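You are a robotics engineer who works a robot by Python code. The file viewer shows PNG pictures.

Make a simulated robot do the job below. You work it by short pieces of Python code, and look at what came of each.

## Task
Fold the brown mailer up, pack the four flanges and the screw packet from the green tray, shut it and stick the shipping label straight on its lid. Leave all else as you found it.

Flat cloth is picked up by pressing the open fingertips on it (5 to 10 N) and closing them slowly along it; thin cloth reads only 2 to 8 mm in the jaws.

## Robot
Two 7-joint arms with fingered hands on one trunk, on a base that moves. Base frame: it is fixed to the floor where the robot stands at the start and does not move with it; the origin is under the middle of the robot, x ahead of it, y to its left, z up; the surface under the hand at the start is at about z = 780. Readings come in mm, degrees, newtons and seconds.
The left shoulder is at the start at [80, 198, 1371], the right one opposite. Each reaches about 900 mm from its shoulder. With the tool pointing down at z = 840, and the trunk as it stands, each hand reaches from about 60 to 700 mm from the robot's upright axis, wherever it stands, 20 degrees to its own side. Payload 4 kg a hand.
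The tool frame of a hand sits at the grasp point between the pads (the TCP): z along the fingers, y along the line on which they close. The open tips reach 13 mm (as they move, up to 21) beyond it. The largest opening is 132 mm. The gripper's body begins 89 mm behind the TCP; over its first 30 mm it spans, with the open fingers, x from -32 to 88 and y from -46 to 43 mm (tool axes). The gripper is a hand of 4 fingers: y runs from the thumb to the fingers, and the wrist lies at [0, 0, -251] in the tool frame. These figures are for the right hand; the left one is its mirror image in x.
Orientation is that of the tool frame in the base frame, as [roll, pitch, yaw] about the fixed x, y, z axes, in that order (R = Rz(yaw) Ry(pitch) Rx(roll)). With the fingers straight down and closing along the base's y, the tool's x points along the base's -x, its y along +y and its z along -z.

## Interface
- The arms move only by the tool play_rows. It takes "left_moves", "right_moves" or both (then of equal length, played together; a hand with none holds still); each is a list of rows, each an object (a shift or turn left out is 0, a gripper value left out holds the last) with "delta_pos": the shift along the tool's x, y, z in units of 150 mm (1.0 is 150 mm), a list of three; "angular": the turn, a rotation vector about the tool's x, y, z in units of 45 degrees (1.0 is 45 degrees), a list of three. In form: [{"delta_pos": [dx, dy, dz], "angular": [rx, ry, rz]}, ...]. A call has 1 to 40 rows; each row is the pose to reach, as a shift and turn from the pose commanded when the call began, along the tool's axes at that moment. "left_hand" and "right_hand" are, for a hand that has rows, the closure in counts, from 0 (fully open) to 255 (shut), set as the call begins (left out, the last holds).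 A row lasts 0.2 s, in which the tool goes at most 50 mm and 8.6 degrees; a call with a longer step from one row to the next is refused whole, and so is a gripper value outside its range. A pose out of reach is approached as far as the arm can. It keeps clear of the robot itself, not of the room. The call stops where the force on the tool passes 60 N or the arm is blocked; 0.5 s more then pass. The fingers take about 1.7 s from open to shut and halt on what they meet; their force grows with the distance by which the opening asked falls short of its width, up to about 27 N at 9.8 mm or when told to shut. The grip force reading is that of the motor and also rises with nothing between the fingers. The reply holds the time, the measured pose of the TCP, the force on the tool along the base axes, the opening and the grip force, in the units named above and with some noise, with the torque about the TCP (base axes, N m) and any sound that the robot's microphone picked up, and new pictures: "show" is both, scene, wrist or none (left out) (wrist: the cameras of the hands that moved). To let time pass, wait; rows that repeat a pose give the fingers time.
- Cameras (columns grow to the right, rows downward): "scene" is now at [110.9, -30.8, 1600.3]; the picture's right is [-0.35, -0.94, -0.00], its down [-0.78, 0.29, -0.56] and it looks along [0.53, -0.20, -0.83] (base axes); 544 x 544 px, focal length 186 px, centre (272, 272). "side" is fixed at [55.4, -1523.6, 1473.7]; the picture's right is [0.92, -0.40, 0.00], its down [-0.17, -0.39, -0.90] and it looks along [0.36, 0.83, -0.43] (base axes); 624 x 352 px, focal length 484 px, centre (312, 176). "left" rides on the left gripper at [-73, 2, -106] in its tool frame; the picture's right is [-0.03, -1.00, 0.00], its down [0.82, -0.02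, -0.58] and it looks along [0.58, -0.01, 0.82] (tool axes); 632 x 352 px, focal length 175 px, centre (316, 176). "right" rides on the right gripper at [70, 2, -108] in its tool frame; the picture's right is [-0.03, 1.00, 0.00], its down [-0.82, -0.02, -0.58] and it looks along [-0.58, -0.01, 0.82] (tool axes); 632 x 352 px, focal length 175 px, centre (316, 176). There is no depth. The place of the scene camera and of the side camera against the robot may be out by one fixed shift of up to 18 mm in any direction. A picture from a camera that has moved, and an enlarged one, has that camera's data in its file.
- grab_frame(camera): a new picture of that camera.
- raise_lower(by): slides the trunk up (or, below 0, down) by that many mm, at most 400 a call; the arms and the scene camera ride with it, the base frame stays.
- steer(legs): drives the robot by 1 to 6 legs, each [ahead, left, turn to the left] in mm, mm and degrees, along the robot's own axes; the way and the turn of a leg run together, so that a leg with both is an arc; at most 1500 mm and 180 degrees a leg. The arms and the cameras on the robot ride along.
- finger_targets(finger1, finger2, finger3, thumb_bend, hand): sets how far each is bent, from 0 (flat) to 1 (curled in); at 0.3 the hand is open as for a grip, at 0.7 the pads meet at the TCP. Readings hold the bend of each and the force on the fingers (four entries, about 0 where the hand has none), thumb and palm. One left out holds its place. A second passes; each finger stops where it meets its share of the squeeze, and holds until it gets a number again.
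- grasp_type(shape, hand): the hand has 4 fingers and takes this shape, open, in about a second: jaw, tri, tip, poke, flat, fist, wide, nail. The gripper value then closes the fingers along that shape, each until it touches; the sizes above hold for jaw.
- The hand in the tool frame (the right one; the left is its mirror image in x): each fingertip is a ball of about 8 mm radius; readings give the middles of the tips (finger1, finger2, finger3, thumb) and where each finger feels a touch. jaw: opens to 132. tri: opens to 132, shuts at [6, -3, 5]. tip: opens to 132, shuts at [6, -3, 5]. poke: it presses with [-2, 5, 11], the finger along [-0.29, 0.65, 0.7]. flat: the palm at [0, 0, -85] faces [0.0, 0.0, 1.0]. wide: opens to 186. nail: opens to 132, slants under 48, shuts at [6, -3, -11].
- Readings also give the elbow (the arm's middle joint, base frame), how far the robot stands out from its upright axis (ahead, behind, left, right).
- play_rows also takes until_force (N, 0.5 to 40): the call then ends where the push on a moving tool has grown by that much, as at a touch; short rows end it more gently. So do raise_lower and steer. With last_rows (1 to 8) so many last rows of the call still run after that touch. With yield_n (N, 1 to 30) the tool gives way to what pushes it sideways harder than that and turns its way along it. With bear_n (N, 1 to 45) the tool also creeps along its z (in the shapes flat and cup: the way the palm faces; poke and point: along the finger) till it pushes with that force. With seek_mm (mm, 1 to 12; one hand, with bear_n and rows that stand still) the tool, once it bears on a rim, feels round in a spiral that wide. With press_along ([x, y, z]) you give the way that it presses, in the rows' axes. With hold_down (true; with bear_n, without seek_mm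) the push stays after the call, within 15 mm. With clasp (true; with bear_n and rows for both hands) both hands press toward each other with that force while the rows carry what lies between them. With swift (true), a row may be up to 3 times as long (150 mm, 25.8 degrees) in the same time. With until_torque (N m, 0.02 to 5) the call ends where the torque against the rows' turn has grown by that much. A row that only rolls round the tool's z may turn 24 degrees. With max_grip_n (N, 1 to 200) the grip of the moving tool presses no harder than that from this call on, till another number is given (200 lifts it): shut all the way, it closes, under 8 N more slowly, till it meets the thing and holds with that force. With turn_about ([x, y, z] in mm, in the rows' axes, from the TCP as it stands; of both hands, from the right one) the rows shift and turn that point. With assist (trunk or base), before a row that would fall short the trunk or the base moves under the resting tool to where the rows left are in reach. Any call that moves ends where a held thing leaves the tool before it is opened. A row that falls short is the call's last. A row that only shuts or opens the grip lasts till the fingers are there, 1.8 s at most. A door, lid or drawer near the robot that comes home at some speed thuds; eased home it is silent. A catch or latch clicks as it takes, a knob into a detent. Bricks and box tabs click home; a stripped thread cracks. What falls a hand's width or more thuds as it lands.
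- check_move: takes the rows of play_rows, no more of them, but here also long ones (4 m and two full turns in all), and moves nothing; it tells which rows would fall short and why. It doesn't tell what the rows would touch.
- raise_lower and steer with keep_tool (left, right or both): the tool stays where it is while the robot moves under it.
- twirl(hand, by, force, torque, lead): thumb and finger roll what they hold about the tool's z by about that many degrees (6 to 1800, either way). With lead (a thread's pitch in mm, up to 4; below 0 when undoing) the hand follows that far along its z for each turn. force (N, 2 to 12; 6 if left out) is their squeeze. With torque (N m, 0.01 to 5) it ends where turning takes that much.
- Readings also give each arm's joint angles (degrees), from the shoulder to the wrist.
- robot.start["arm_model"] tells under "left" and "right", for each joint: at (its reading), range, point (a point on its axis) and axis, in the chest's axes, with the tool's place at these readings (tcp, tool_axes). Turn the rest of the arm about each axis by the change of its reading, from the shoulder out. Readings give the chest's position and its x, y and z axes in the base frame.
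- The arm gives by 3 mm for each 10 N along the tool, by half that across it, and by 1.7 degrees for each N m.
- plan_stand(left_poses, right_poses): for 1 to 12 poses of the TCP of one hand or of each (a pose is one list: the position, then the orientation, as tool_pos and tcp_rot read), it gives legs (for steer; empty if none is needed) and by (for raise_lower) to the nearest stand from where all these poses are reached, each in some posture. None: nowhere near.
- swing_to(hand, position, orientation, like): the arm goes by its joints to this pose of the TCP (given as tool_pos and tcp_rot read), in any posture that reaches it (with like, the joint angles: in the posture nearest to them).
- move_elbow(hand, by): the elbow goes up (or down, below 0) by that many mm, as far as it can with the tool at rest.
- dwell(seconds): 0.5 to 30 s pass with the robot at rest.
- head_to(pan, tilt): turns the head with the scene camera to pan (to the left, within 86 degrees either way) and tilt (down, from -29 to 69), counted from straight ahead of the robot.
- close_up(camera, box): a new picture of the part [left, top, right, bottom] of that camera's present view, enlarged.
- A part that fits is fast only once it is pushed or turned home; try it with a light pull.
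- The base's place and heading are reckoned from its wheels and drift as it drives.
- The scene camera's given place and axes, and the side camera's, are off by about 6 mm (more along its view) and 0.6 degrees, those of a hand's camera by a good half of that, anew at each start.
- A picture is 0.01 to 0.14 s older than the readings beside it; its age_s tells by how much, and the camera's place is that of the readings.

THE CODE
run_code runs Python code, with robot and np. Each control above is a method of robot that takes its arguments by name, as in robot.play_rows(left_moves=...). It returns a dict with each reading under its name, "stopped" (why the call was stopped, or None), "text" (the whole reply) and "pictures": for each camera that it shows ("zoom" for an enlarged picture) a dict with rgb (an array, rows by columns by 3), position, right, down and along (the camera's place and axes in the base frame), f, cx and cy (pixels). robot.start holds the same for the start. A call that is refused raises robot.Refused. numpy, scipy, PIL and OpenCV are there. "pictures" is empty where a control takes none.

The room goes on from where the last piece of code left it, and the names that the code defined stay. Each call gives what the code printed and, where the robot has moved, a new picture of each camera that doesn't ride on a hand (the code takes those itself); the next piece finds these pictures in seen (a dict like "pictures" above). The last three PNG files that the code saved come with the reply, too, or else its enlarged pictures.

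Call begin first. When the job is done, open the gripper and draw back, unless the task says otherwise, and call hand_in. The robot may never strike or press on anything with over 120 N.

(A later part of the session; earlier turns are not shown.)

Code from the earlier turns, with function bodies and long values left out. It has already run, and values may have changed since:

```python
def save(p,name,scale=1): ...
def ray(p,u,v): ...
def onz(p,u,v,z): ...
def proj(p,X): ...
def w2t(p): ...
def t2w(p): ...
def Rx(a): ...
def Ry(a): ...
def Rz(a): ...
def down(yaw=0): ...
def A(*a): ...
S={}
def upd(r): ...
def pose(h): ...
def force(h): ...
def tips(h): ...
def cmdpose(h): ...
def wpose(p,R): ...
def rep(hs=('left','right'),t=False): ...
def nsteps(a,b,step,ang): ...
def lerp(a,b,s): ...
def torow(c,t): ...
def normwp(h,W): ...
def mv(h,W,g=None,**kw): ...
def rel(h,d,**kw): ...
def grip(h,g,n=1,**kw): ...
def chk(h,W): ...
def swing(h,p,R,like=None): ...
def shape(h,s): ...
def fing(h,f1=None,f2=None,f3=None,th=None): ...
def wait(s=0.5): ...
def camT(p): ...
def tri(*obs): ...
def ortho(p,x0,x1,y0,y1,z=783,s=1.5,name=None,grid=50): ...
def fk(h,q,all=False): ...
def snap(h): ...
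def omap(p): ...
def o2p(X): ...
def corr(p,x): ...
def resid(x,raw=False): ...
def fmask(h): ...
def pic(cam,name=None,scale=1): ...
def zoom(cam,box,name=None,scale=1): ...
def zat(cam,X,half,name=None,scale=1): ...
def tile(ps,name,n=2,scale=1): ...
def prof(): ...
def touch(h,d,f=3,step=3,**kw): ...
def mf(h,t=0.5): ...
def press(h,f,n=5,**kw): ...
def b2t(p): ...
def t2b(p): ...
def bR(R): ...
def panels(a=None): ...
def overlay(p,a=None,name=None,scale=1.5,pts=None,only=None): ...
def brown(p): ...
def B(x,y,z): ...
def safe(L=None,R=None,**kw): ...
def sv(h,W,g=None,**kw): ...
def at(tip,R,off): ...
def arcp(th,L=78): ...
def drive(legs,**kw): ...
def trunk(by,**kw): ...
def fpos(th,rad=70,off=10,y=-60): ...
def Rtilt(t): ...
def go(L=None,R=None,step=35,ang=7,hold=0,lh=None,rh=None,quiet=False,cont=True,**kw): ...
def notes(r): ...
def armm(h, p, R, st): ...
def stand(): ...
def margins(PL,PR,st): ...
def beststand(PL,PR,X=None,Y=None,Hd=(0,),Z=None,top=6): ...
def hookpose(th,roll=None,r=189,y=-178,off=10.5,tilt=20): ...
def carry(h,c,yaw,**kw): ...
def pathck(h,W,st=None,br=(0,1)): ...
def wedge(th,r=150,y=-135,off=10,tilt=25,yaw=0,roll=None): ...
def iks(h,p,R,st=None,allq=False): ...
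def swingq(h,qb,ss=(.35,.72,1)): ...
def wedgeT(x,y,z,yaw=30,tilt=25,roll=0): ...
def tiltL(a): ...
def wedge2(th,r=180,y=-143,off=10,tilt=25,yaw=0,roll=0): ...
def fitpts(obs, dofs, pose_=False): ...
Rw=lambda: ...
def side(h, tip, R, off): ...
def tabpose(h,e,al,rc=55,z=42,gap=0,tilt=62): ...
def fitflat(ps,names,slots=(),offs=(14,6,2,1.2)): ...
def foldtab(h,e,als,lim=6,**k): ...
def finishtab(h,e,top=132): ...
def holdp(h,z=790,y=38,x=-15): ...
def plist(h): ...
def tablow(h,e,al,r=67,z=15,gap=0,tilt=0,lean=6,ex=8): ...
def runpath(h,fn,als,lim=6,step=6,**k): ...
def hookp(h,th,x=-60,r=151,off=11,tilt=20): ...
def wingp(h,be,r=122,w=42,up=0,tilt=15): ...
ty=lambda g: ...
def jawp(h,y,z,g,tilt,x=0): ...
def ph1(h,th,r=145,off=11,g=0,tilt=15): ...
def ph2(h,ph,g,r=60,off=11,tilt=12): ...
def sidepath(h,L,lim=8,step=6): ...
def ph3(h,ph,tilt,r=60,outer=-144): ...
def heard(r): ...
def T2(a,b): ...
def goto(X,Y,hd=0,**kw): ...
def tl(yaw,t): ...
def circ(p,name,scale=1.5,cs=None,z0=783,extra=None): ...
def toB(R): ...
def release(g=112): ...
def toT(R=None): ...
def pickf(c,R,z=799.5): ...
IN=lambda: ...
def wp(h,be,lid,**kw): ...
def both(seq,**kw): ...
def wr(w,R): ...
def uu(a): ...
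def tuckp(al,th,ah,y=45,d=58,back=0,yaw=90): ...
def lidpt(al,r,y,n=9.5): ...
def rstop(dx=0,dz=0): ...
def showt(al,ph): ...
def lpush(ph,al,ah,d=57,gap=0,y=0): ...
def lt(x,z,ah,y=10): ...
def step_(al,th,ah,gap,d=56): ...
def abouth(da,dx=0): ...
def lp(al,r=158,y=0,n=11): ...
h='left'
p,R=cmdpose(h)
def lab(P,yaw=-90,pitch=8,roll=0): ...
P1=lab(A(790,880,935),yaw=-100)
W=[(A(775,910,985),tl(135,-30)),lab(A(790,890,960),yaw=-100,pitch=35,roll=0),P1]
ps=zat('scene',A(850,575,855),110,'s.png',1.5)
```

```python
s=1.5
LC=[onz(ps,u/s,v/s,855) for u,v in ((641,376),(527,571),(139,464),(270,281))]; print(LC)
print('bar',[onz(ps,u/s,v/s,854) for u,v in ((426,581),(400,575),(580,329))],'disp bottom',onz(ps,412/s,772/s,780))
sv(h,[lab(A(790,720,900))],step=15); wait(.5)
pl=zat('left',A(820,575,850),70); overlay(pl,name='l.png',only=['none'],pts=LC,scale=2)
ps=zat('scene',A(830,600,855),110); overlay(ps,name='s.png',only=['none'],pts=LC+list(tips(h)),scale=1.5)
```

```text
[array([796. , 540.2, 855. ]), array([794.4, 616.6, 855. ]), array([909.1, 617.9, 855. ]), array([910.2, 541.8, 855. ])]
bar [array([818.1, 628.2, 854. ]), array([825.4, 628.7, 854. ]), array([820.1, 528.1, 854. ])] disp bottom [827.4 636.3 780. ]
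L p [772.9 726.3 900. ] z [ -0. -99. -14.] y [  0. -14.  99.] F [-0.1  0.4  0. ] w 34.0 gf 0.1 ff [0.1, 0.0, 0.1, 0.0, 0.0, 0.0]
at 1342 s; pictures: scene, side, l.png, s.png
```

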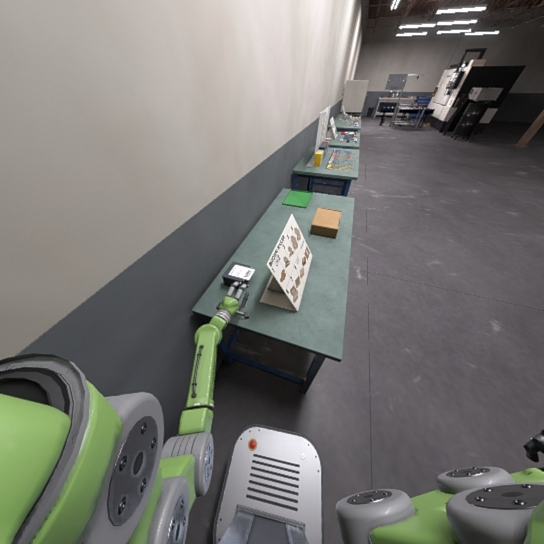

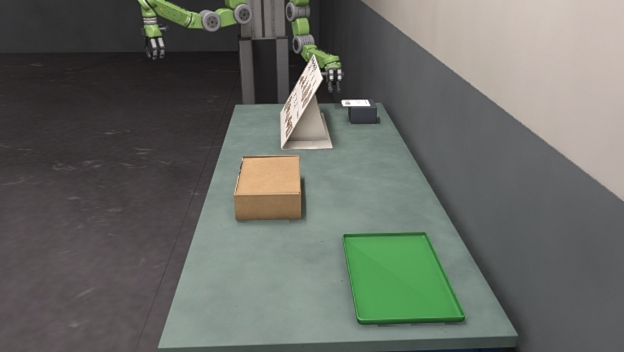

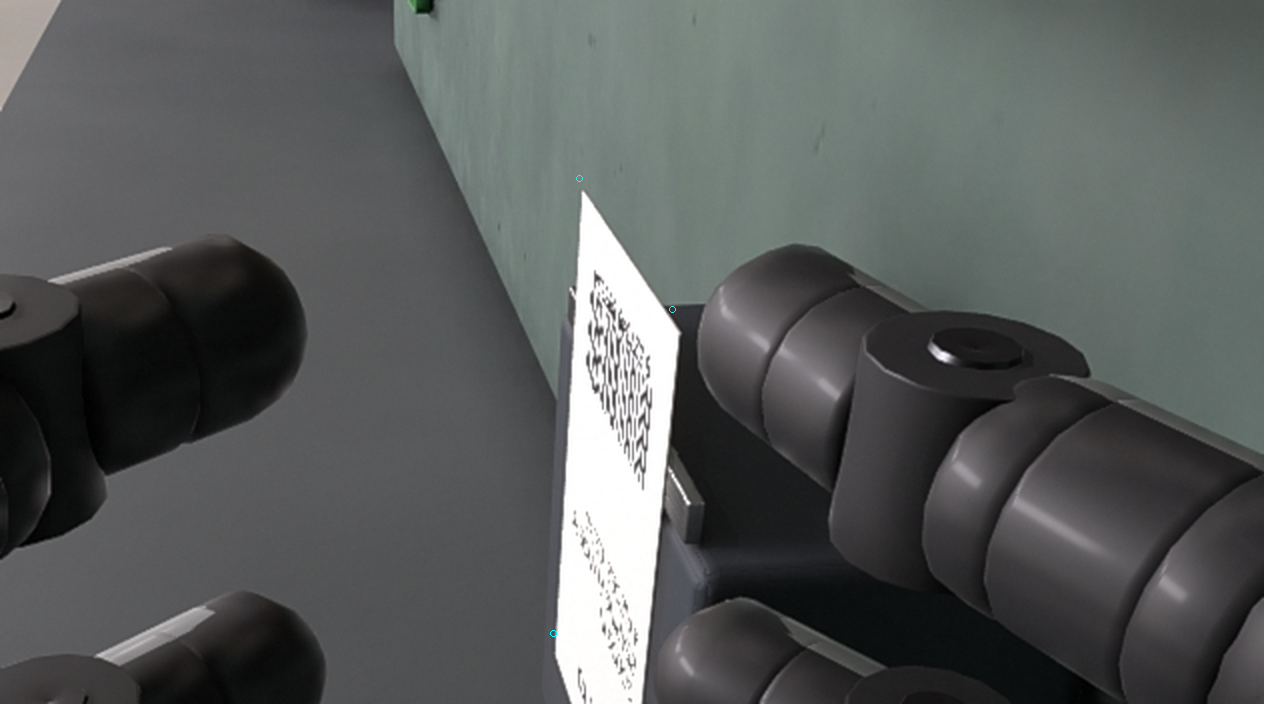

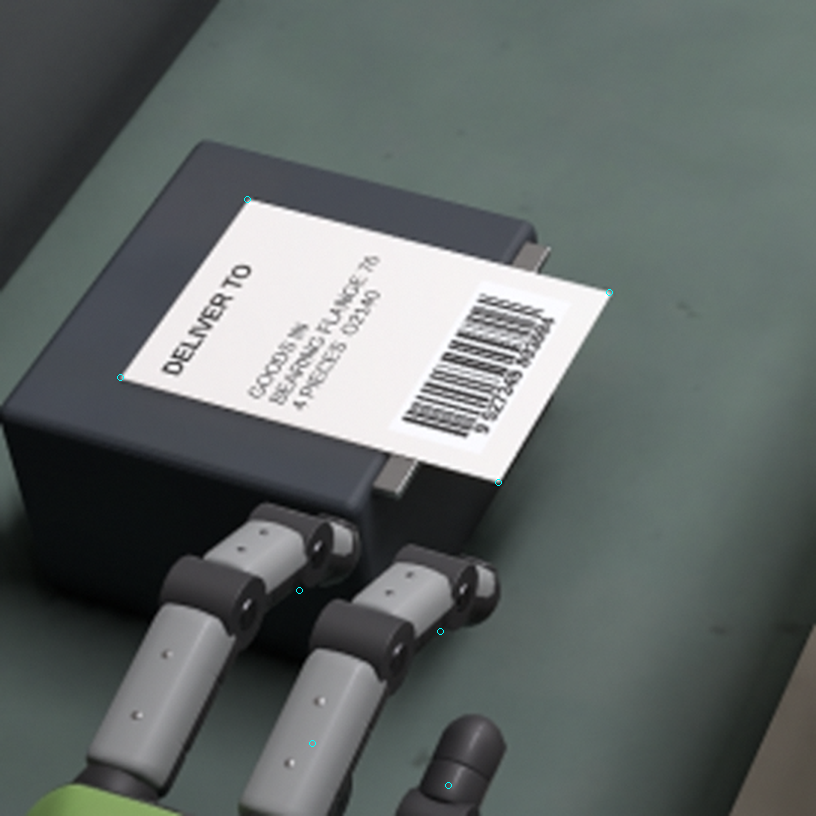

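```python
pl1=pl
sv(h,[lab(A(800,690,950),pitch=15)],step=15); wait(.6)
pl2=zat('left',A(820,575,850),70); overlay(pl2,name='l2.png',only=['none'],pts=LC,scale=2)
sv(h,[lab(A(795,660,872))],step=15); wait(.6)
pl3=zat('left',A(820,585,850),60); overlay(pl3,name='l3.png',only=['none'],pts=LC,scale=2)
```

```text
L p [782.7 695.4 951.3] z [ -0. -97. -26.] y [ -0. -26.  97.] F [ 0.2 -0.8 -0.1] w 34.0 gf 0.1 ff [0.0, 0.0, 0.0, 0.0, 0.1, 0.0]
L p [776.7 665.4 871.8] z [  1. -99. -14.] y [  0. -14.  99.] F [-0.1 -0.   0.5] w 34.0 gf 0.1 ff [0.0, 0.1, 0.0, 0.1, 0.0, 0.0]
at 1346 s; pictures: scene, side, l2.png, l3.png
```

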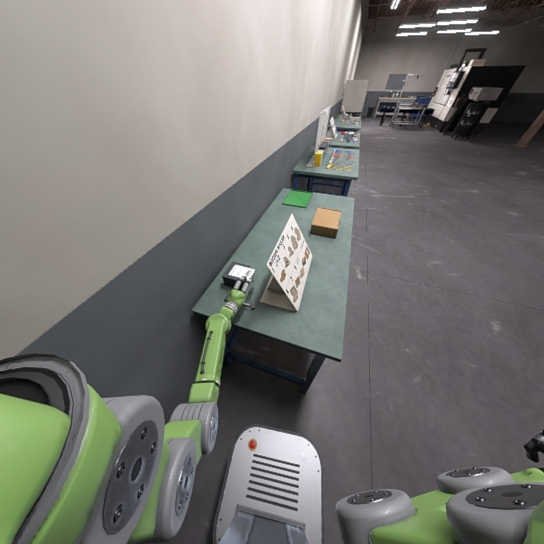

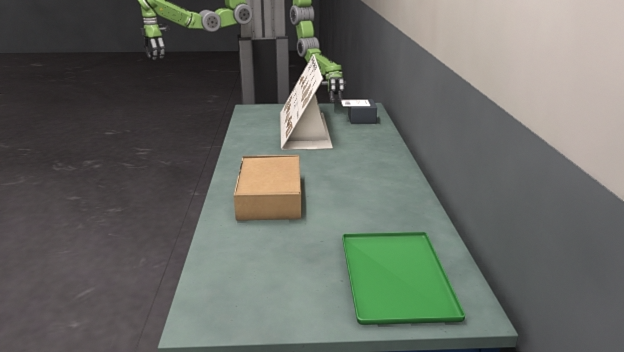

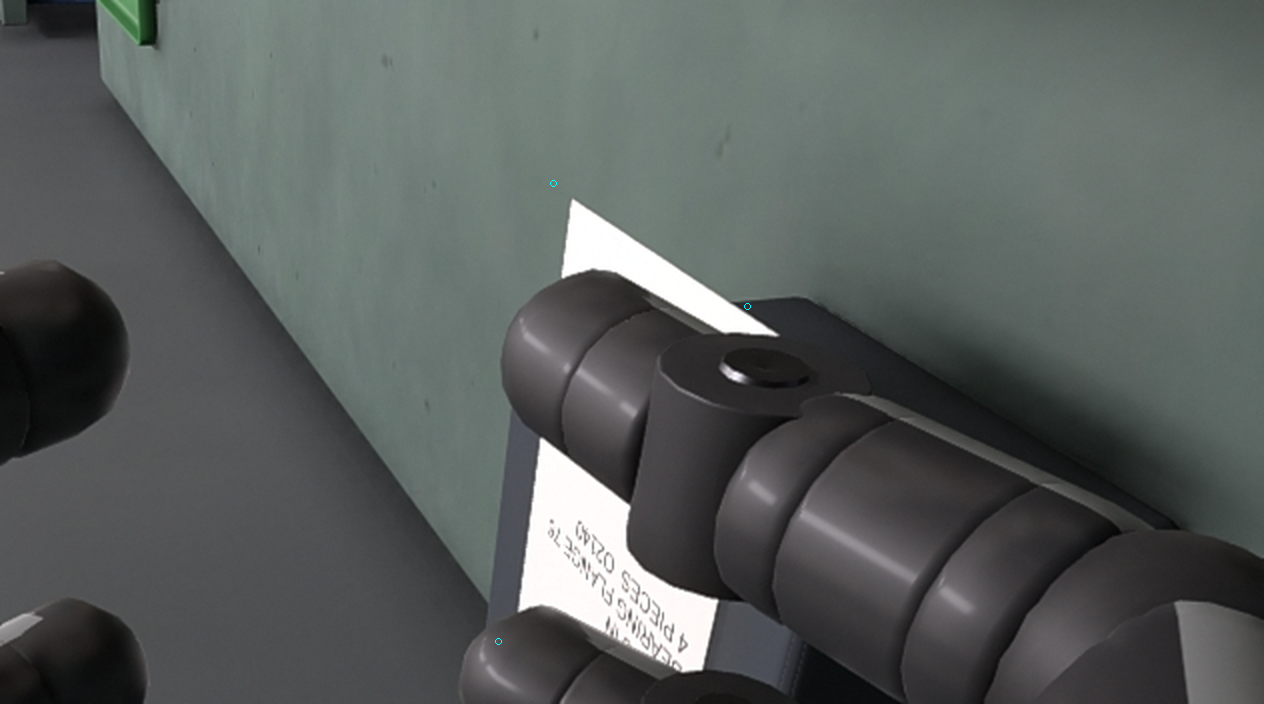

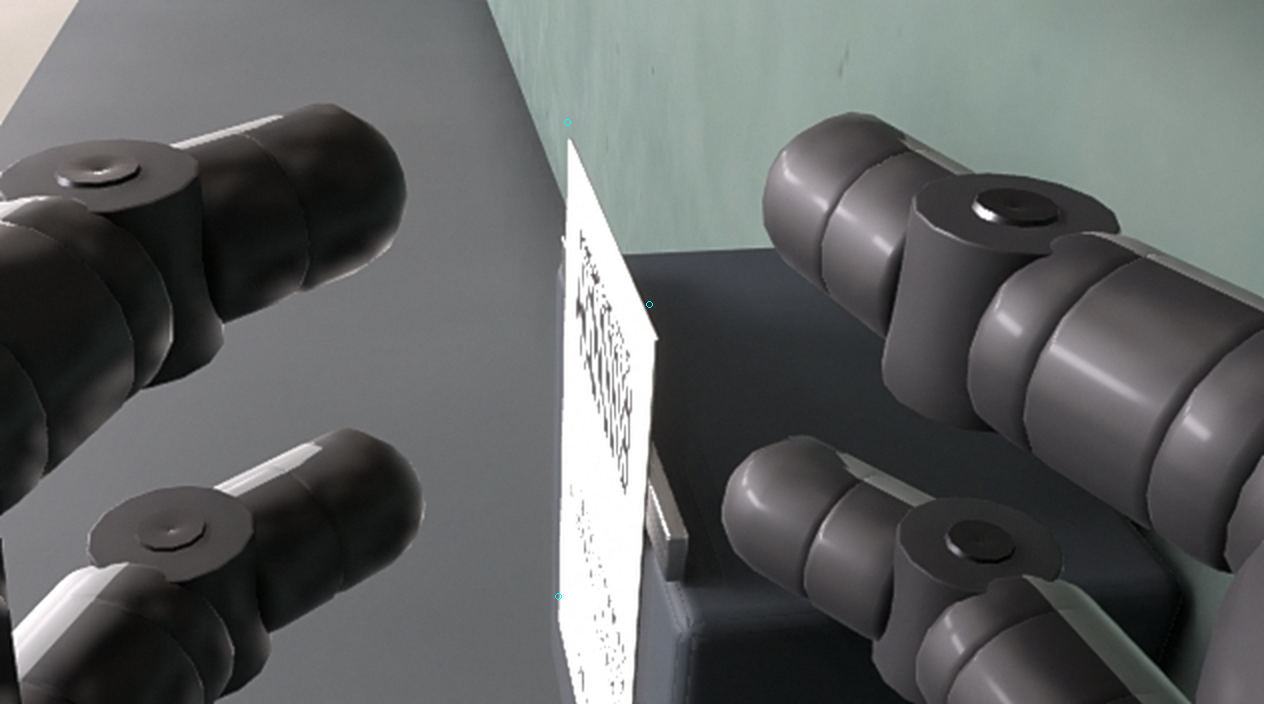

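```python
s=2
c0=tri((pl1,583/s,190/s),(pl2,572/s,199/s),(pl3,569/s,139/s)); print('far free corner',c0)
c1=tri((pl1,680/s,333/s),(pl3,656/s,339/s),(pl2,782/s,338/s)); print('near free corner',c1,tri((pl1,680/s,333/s),(pl3,656/s,339/s)))
print('far back corner',tri((pl1,556/s,657/s),(pl3,559/s,620/s)))
print('bar front top',tri((pl1,688/s,506/s),(pl3,671/s,540/s)))
for z in (854,855,856): print(z,onz(pl2,572/s,199/s,z),onz(pl1,680/s,333/s,z))
```

```text
far free corner [794.9 552.4 856.7]
near free corner [793.6 629.2 856.8] [794.7 625.7 856. ]
far back corner [916.  544.  854.8]
bar front top [820.5 636.4 854.6]
854 [797.1 547.4 854. ] [797.6 618.9 854. ]
855 [796.5 549.4 855. ] [796.2 622.2 855. ]
856 [795.9 551.4 856. ] [794.8 625.4 856. ]
at 1346 s; pictures: none, as the robot has not moved
```

```python
LP=A(805,604,856.3)
sv(h,[lab(LP+A(-2,50,1),yaw=-88,pitch=5)],step=10,g=200)
r=sv(h,[lab(LP,yaw=-88,pitch=5)],step=4,until_force=2); wait(.5)
print(tips(h))
pl=zat('left',LP,45,'l.png',2)
ps=zat('scene',LP,80,'s.png',1.5)
pb=zat('side',A(835,600,855),50,'d.png',1.5)
```

```text
L p [787.3 658.9 858.8] z [   4. -100.   -8.] y [  0.  -8. 100.] F [-0.  -1.4  1.4] w 25.9 gf 0.0 ff [0.0, 0.0, 0.0, 0.1, 0.0, 0.0]
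L p [783.9 610.4 855.6] z [   3. -100.   -9.] y [  0.  -9. 100.] F [ 1.   0.1 -0.7] w 28.4 gf 0.0 ff [0.0, 0.1, 0.1, 0.0, 0.1, 0.0]
[[766.4 602.9 877.2]
 [802.3 603.2 876.9]
 [801.9 607.8 833.2]
 [764.5 607.1 833.4]]
at 1351 s; pictures: scene, side, l.png, s.png, d.png
```

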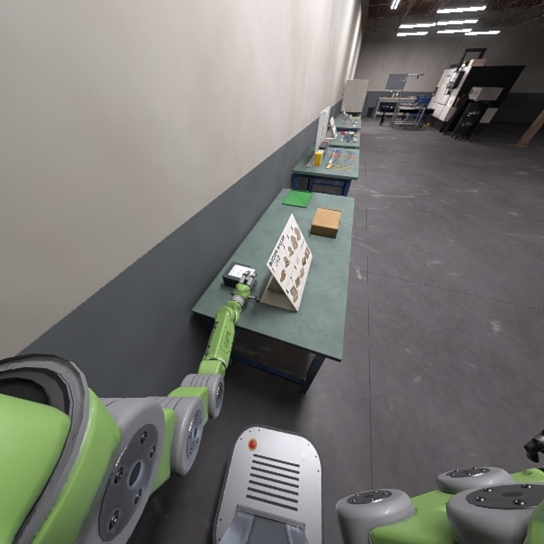

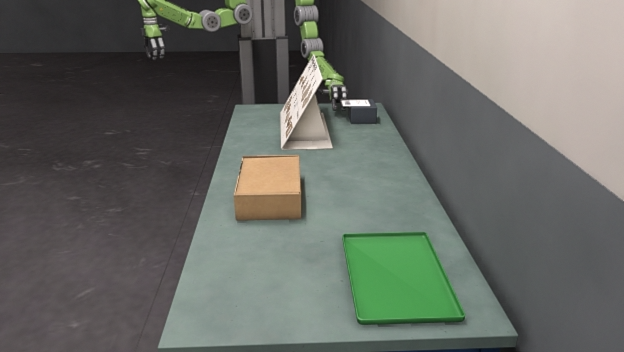

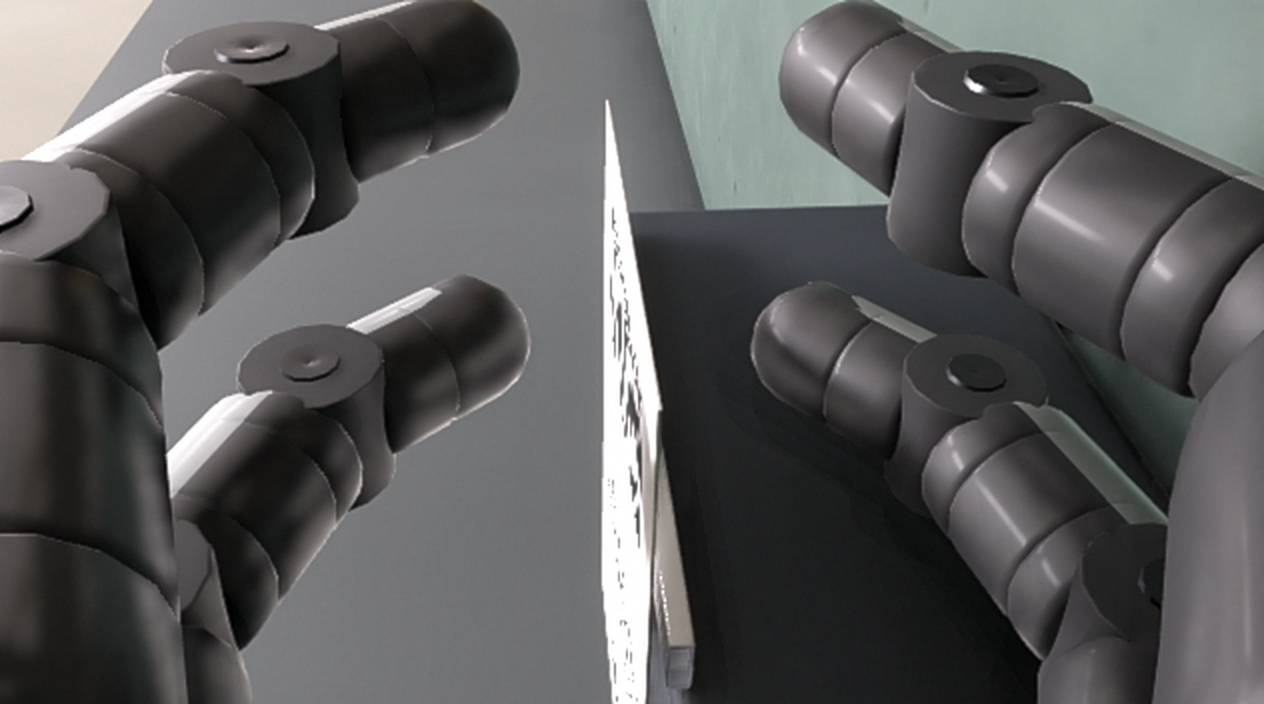

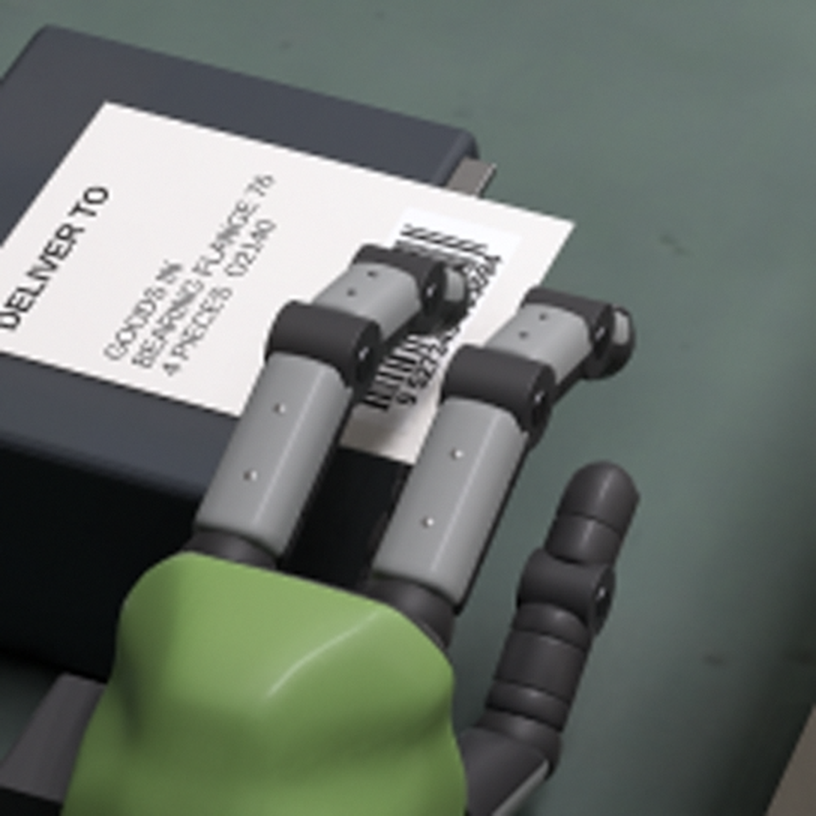

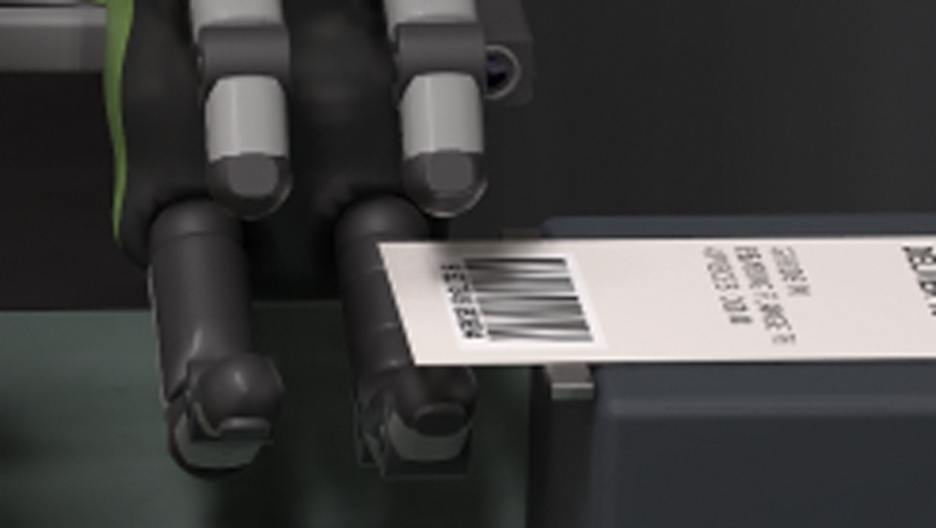

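```python
sv(h,[lab(LP+A(2,0,0.5),yaw=-88,pitch=5)],step=3,hold=2)
grip(h,255,5,max_grip_n=15); print(tips(h))
pb=zat('side',A(850,600,865),60,'d0.png',1.5)
p,R=cmdpose(h)
for dz in (4,10,18):
    r=sv(h,[(p+A(0,0,dz),R)],step=2,hold=2); heard(r)
pb=zat('side',A(850,600,865),60,'d.png',1.5)
pl=zat('left',LP+A(20,0,10),70,'l.png',2)
```

```text
L p [791.4 607.7 857. ] z [  4. -99. -10.] y [  1. -10. 100.] F [-0.2  0.3  0.1] w 28.4 gf 0.1 ff [0.0, 0.0, 0.1, 0.1, 0.1, 0.1]
L p [791.4 607.8 857.2] z [  4. -99. -10.] y [  1. -10. 100.] F [-0.7 -0.4  1.2] w 0.1 gf 15.0 ff [0.0, 13.4, 13.2, 0.1, 0.0, 0.0]
[[772.6 602.5 862. ]
 [810.4 603.4 860.4]
 [809.4 603.4 850.2]
 [772.8 603.4 852.1]]
L p [791.  606.8 861.1] z [  4. -99. -10.] y [  1. -10. 100.] F [-0.2  0.9 -0.8] w 0.1 gf 14.9 ff [0.0, 13.4, 13.5, 0.0, 0.0, 0.1]
L p [789.9 608.2 866.7] z [  4. -99. -10.] y [  1. -10. 100.] F [-0.3 -0.1 -0.3] w 0.1 gf 15.1 ff [0.0, 13.4, 13.4, 0.0, 0.0, 0.1]
L p [790.2 608.2 874.3] z [  4. -99. -10.] y [  1. -10. 100.] F [ 0.5 -0.6 -0.1] w 0.1 gf 15.0 ff [0.0, 13.4, 13.4, 0.0, 0.0, 0.0]
at 1357 s; pictures: scene, side, d0.png, d.png, l.png
```

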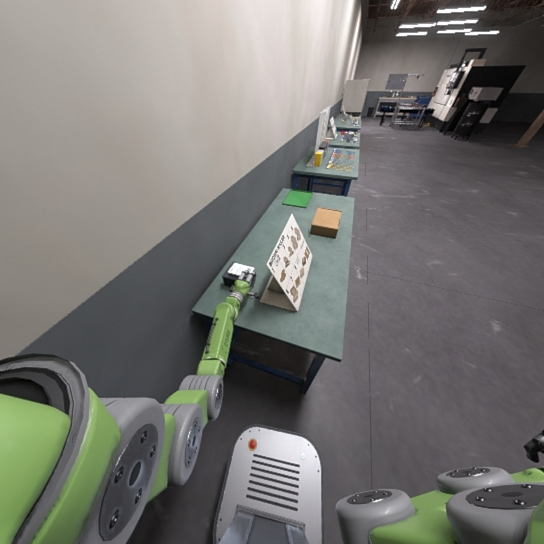

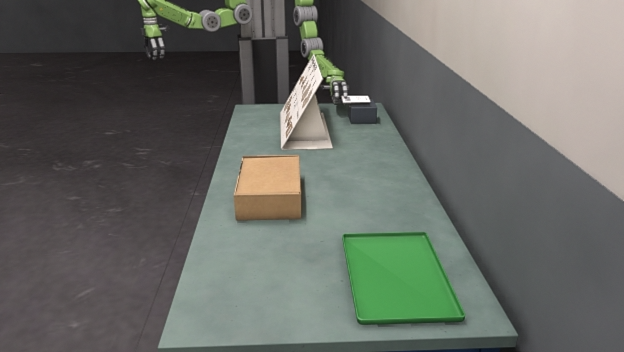

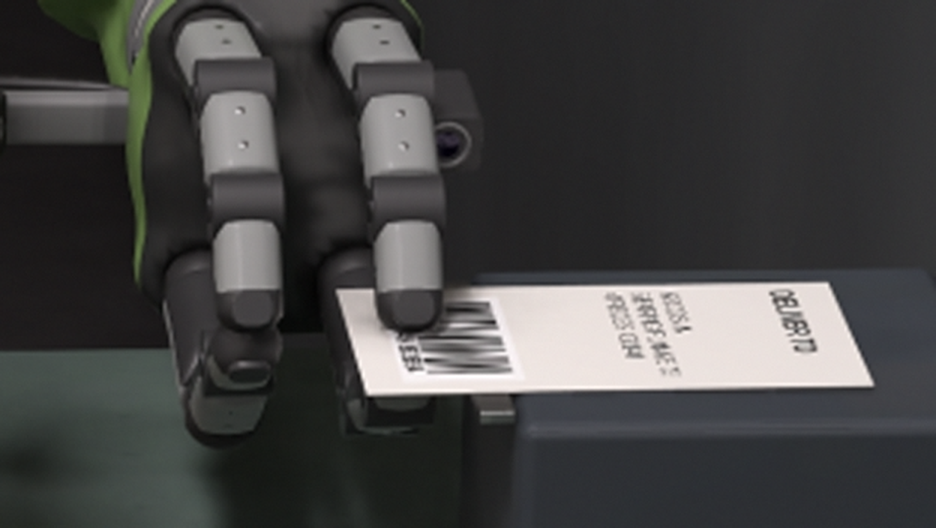

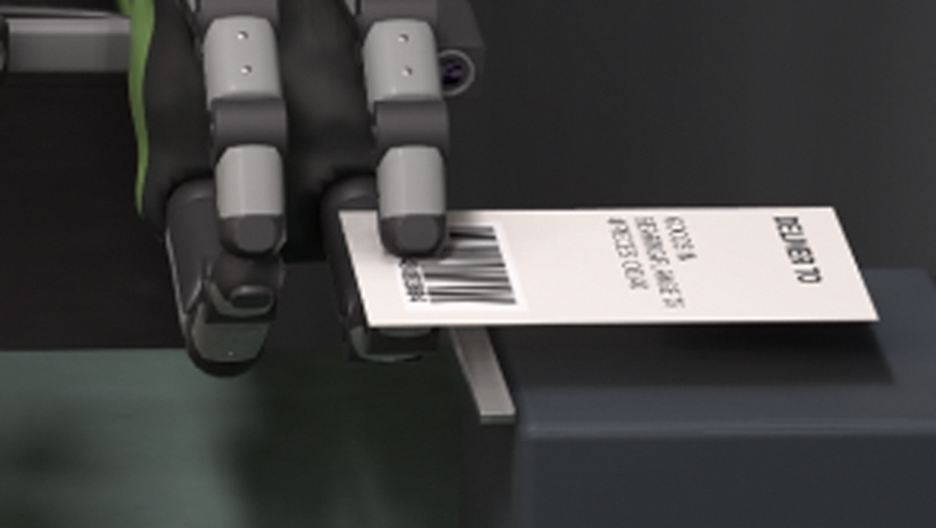

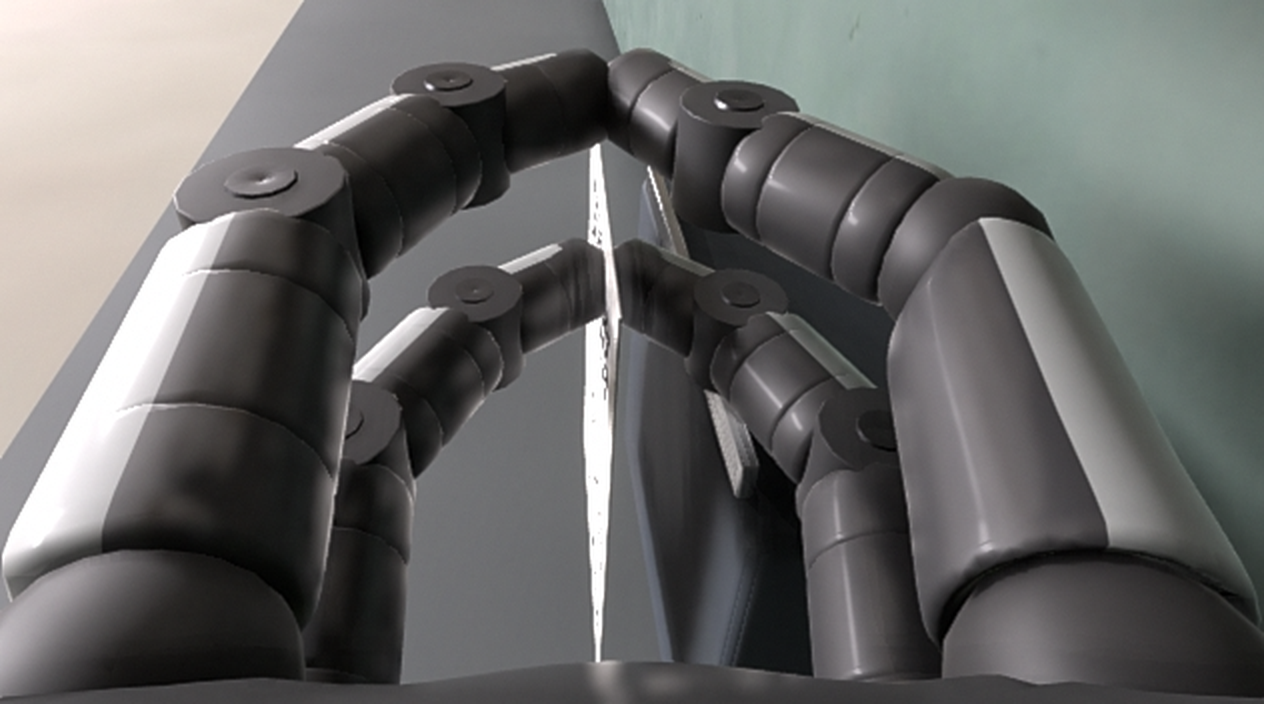

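```python
p,R=cmdpose(h)
sv(h,[(p+A(0,0,60),R),(p+A(-10,70,75),R)],step=12)
ps=zat('scene',A(850,620,880),150,'s0.png',1.3)
s_=stand(); goto(s_[0],1560,s_[2]); rep(h)
goto(-150,1560,s_[2]); rep(h)
goto(-150,1560,0); rep(h); print(stand(),S['left_joint angles'])
ps=zat('scene',pose(h)[0],200,'s.png',1.3)
```

```text
L p [780.7 677.9 949.8] z [  4. -99. -10.] y [  1. -10. 100.] F [ 0.3 -0.4 -0.2] w 0.1 gf 15.1 ff [0.0, 13.3, 13.3, 0.0, 0.0, 0.0]
robot [ 427.9 1562.5] -99.9
L p [782.7 955.3 950.7] z [  4. -99.  -9.] y [  0.  -9. 100.] F [-0.3 -0.2  0.7] w 0.1 gf 15.0 ff [0.0, 13.5, 13.4, 0.0, 0.1, 0.1]
robot [-142.2 1550. ] -99.3
L p [218.3 948.4 951.3] z [  5. -99.  -9.] y [  0.  -9. 100.] F [-0.3  0.3 -0.4] w 0.1 gf 14.9 ff [0.0, 13.4, 13.5, 0.1, 0.0, 0.0]
robot [-154.4 1558.4] -19.3
L p [ 505.6 1805.1  951.4] z [ 99. -12.  -9.] y [  9.  -1. 100.] F [0.7 0.4 0. ] w 0.1 gf 14.0 ff [0.0, 13.4, 13.4, 0.0, 0.1, 0.0]
[-152.3 1555.5    1.1 1301.9] [12.8, -19.0, 38.9, 72.1, 77.3, -25.9, -64.7]
at 1373 s; pictures: scene, side, s0.png, s.png
```

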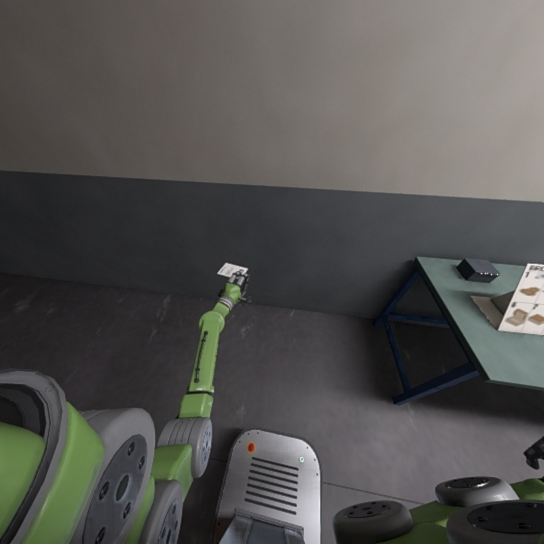

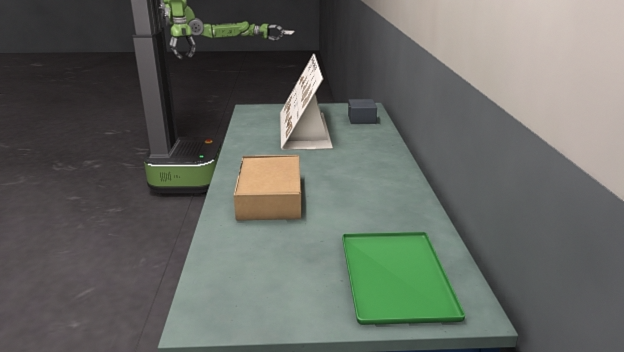

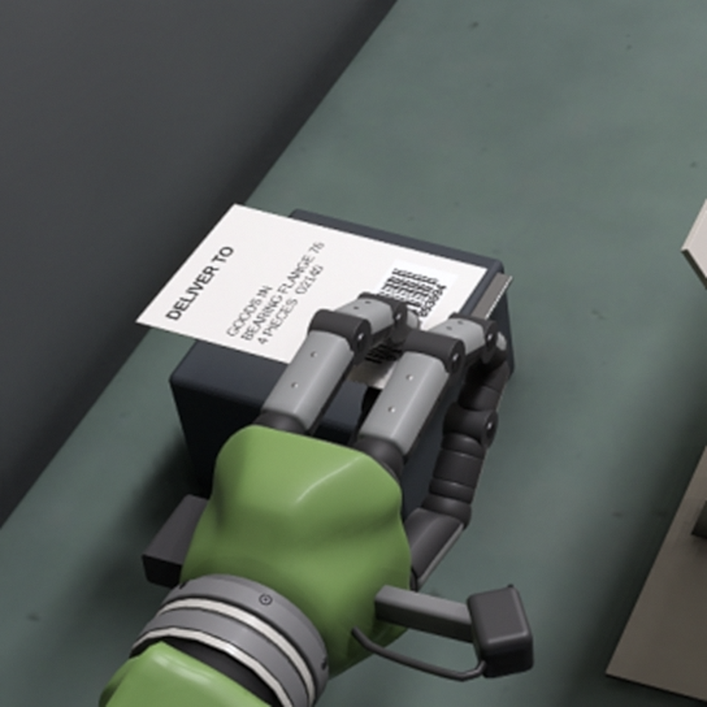

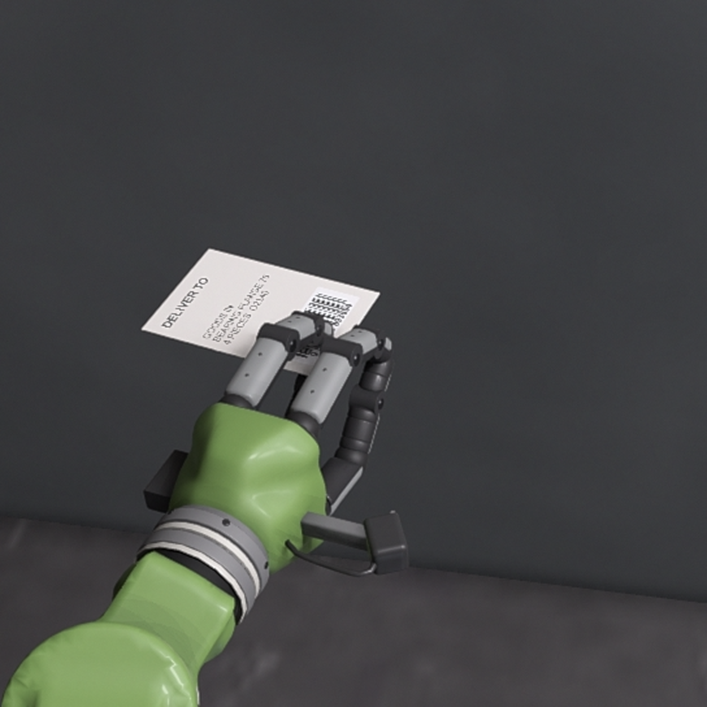

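```python
sT=A(0,-100,0,1320)
for hd in (0,-15):
    st=A(0,-100,hd,1320); print(st)
    pathck('left',[lab(A(476,-108,990),pitch=15),lab(A(476,-108,890),pitch=32),lab(A(476,-106,876),pitch=37),lab(A(476,-40,890),pitch=37)],st=st,br=(1,))
    pathck('right',[(A(530,-246,950),down(0)),(A(530,-246,862),down(0))],st=st,br=(1,))
s_=stand()
def relp(x,y,z): return A(s_[0],s_[1],0)+Rz(s_[2])@A(x,y,z)
W=[lab(relp(620,150,970),yaw=-30,pitch=10),lab(relp(560,60,990),yaw=-60,pitch=12),lab(relp(490,0,1000),yaw=-88,pitch=12)]
pathck('left',W,br=(1,))
```

```text
[   0. -100.    0. 1320.]
[ 458. -103.  991.]   22 [   6  -24   68   50  116 -120  -47]
[ 458. -104.  893.]   26 [   2  -24   68   43   93 -110  -57]
[ 458. -102.  879.]   26 [   0  -23   65   48   88 -110  -55]
[458. -36. 893.]   21 [  10  -24   72   43   94 -121  -54]
[ 530. -246.  950.]   12 [  -6   -6   80   34   53 -138  -31]
[ 530. -246.  862.]   22 [  -6   -7   73   31   40 -118  -44]
[   0. -100.  -15. 1320.]
[ 458. -103.  991.]   17 [  27  -36   73   57  121 -128  -43]
[ 458. -104.  893.]   21 [  21  -37   73   51   96 -116  -56]
[ 458. -102.  879.]   20 [  20  -36   70   56   91 -115  -55]
[458. -36. 893.]   17 [  31  -36   76   49   98 -128  -54]
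[ 530. -246.  950.]   16 [ -22   11   73   18   46 -128  -37]
[ 530. -246.  862.]   23 [ -22   11   57   26   38 -115  -44]
[ 451. 1704.  971.]   17 [ 12 -39  72  57  89 -51 -66]
[ 388. 1621.  991.]   24 [ 12 -19  43  80 101 -92 -45]
[ 319. 1569. 1001.]   21 [   8  -23   73   44  119 -120  -46]
at 1373 s; pictures: none, as the robot has not moved
```

```python
sv('left',W,step=20,ang=5)
r=upd(robot.head_to(pan=0,tilt=56))
print(S['stands out'])
goto(-150,700,0); rep('left')
p=pic('scene'); print('table edge',onz(p,272,300,780))
goto(-150,-100,0); rep()
ps=zat('scene',A(480,-100,880),300,'s.png',1.5)
```

```text
L p [ 318.  1571.4  999.6] z [  3. -98. -21.] y [  1. -21.  98.] F [ 0.   0.  -0.2] w 0.1 gf 14.5 ff [0.0, 13.4, 13.5, 0.1, 0.1, 0.0]
[529.0, 275.0, 305.0, 617.0]
robot [-156.9  716.5] -19.5
L p [ 313.4  726.8 1000.3] z [  3. -98. -21.] y [  1. -21.  98.] F [-0.4 -0.5  0.3] w 0.1 gf 15.3 ff [0.1, 13.4, 13.5, 0.0, 0.0, 0.0]
table edge [311.8 720.8 780. ]
robot [-158.5  -93.3] -19.5
L p [310. -85. 999.] z [  2. -98. -21.] y [  0. -21.  98.] F [ 0.1  0.5 -1.1] w 0.1 gf 14.6 ff [0.0, 13.5, 13.5, 0.0, 0.0, 0.0]
R p [  50.2 -653.8  977.2] z [   0.    1. -100.] y [86. 52.  0.] F [ 0.  -0.4 -0.5] w 28.6 gf 0.1 ff [0.0, 0.0, 0.0, 0.0, 0.0, 0.0]
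at 1429 s; pictures: scene, side, s.png
```

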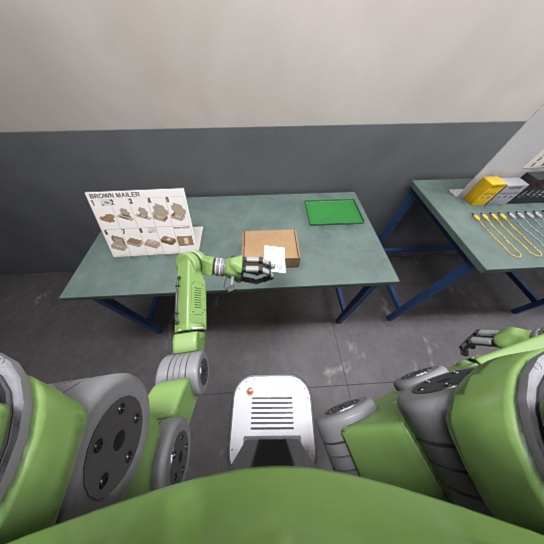

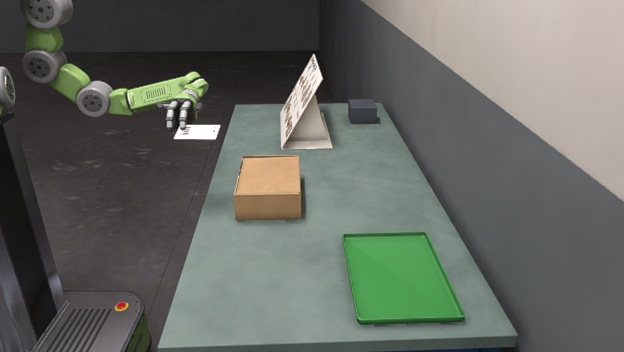

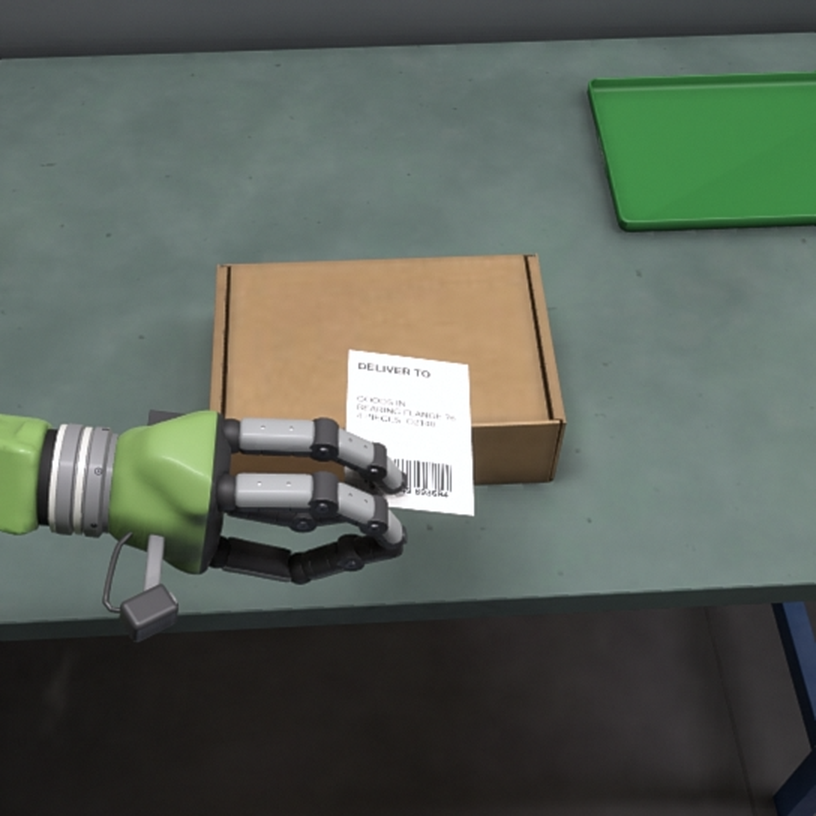

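```python
s=1.5
C=[onz(ps,u/s,v/s,861) for u,v in ((216,265),(538,254),(565,420))]; print(C)
goto(-15,-90,0); 
sv('right',[(A(330,-560,985),down(-40)),(A(480,-400,990),down(-10)),(A(510,-290,990),down(0))],step=30)
fing('right',.1,.1,.1,.1); wait(1)
print(S['right_fingertips'],pose('left')[0])
pr=pic('right','r.png',2)
ps=zat('scene',A(490,-100,920),200,'s.png',2)
```

```text
[array([647.2,  58.8, 861. ]), array([ 661.4, -211.6,  861. ]), array([ 484.1, -220. ,  861. ])]
robot [-16.2 -91. ] -20.8
R p [ 509.7 -291.2  986.3] z [   0.    0. -100.] y [  0. 100.   0.] F [0.8 0.3 0.3] w 28.6 gf 0.0 ff [0.0, 0.1, 0.0, 0.1, 0.0, 0.0]
[[18.7, 91.3, -3.0], [-18.4, 93.2, -4.9], [-17.9, -91.8, -4.5], [18.5, -94.4, -5.8]] [453.9 -88.1 999.4]
at 1439 s; pictures: scene, side, r.png, s.png
```

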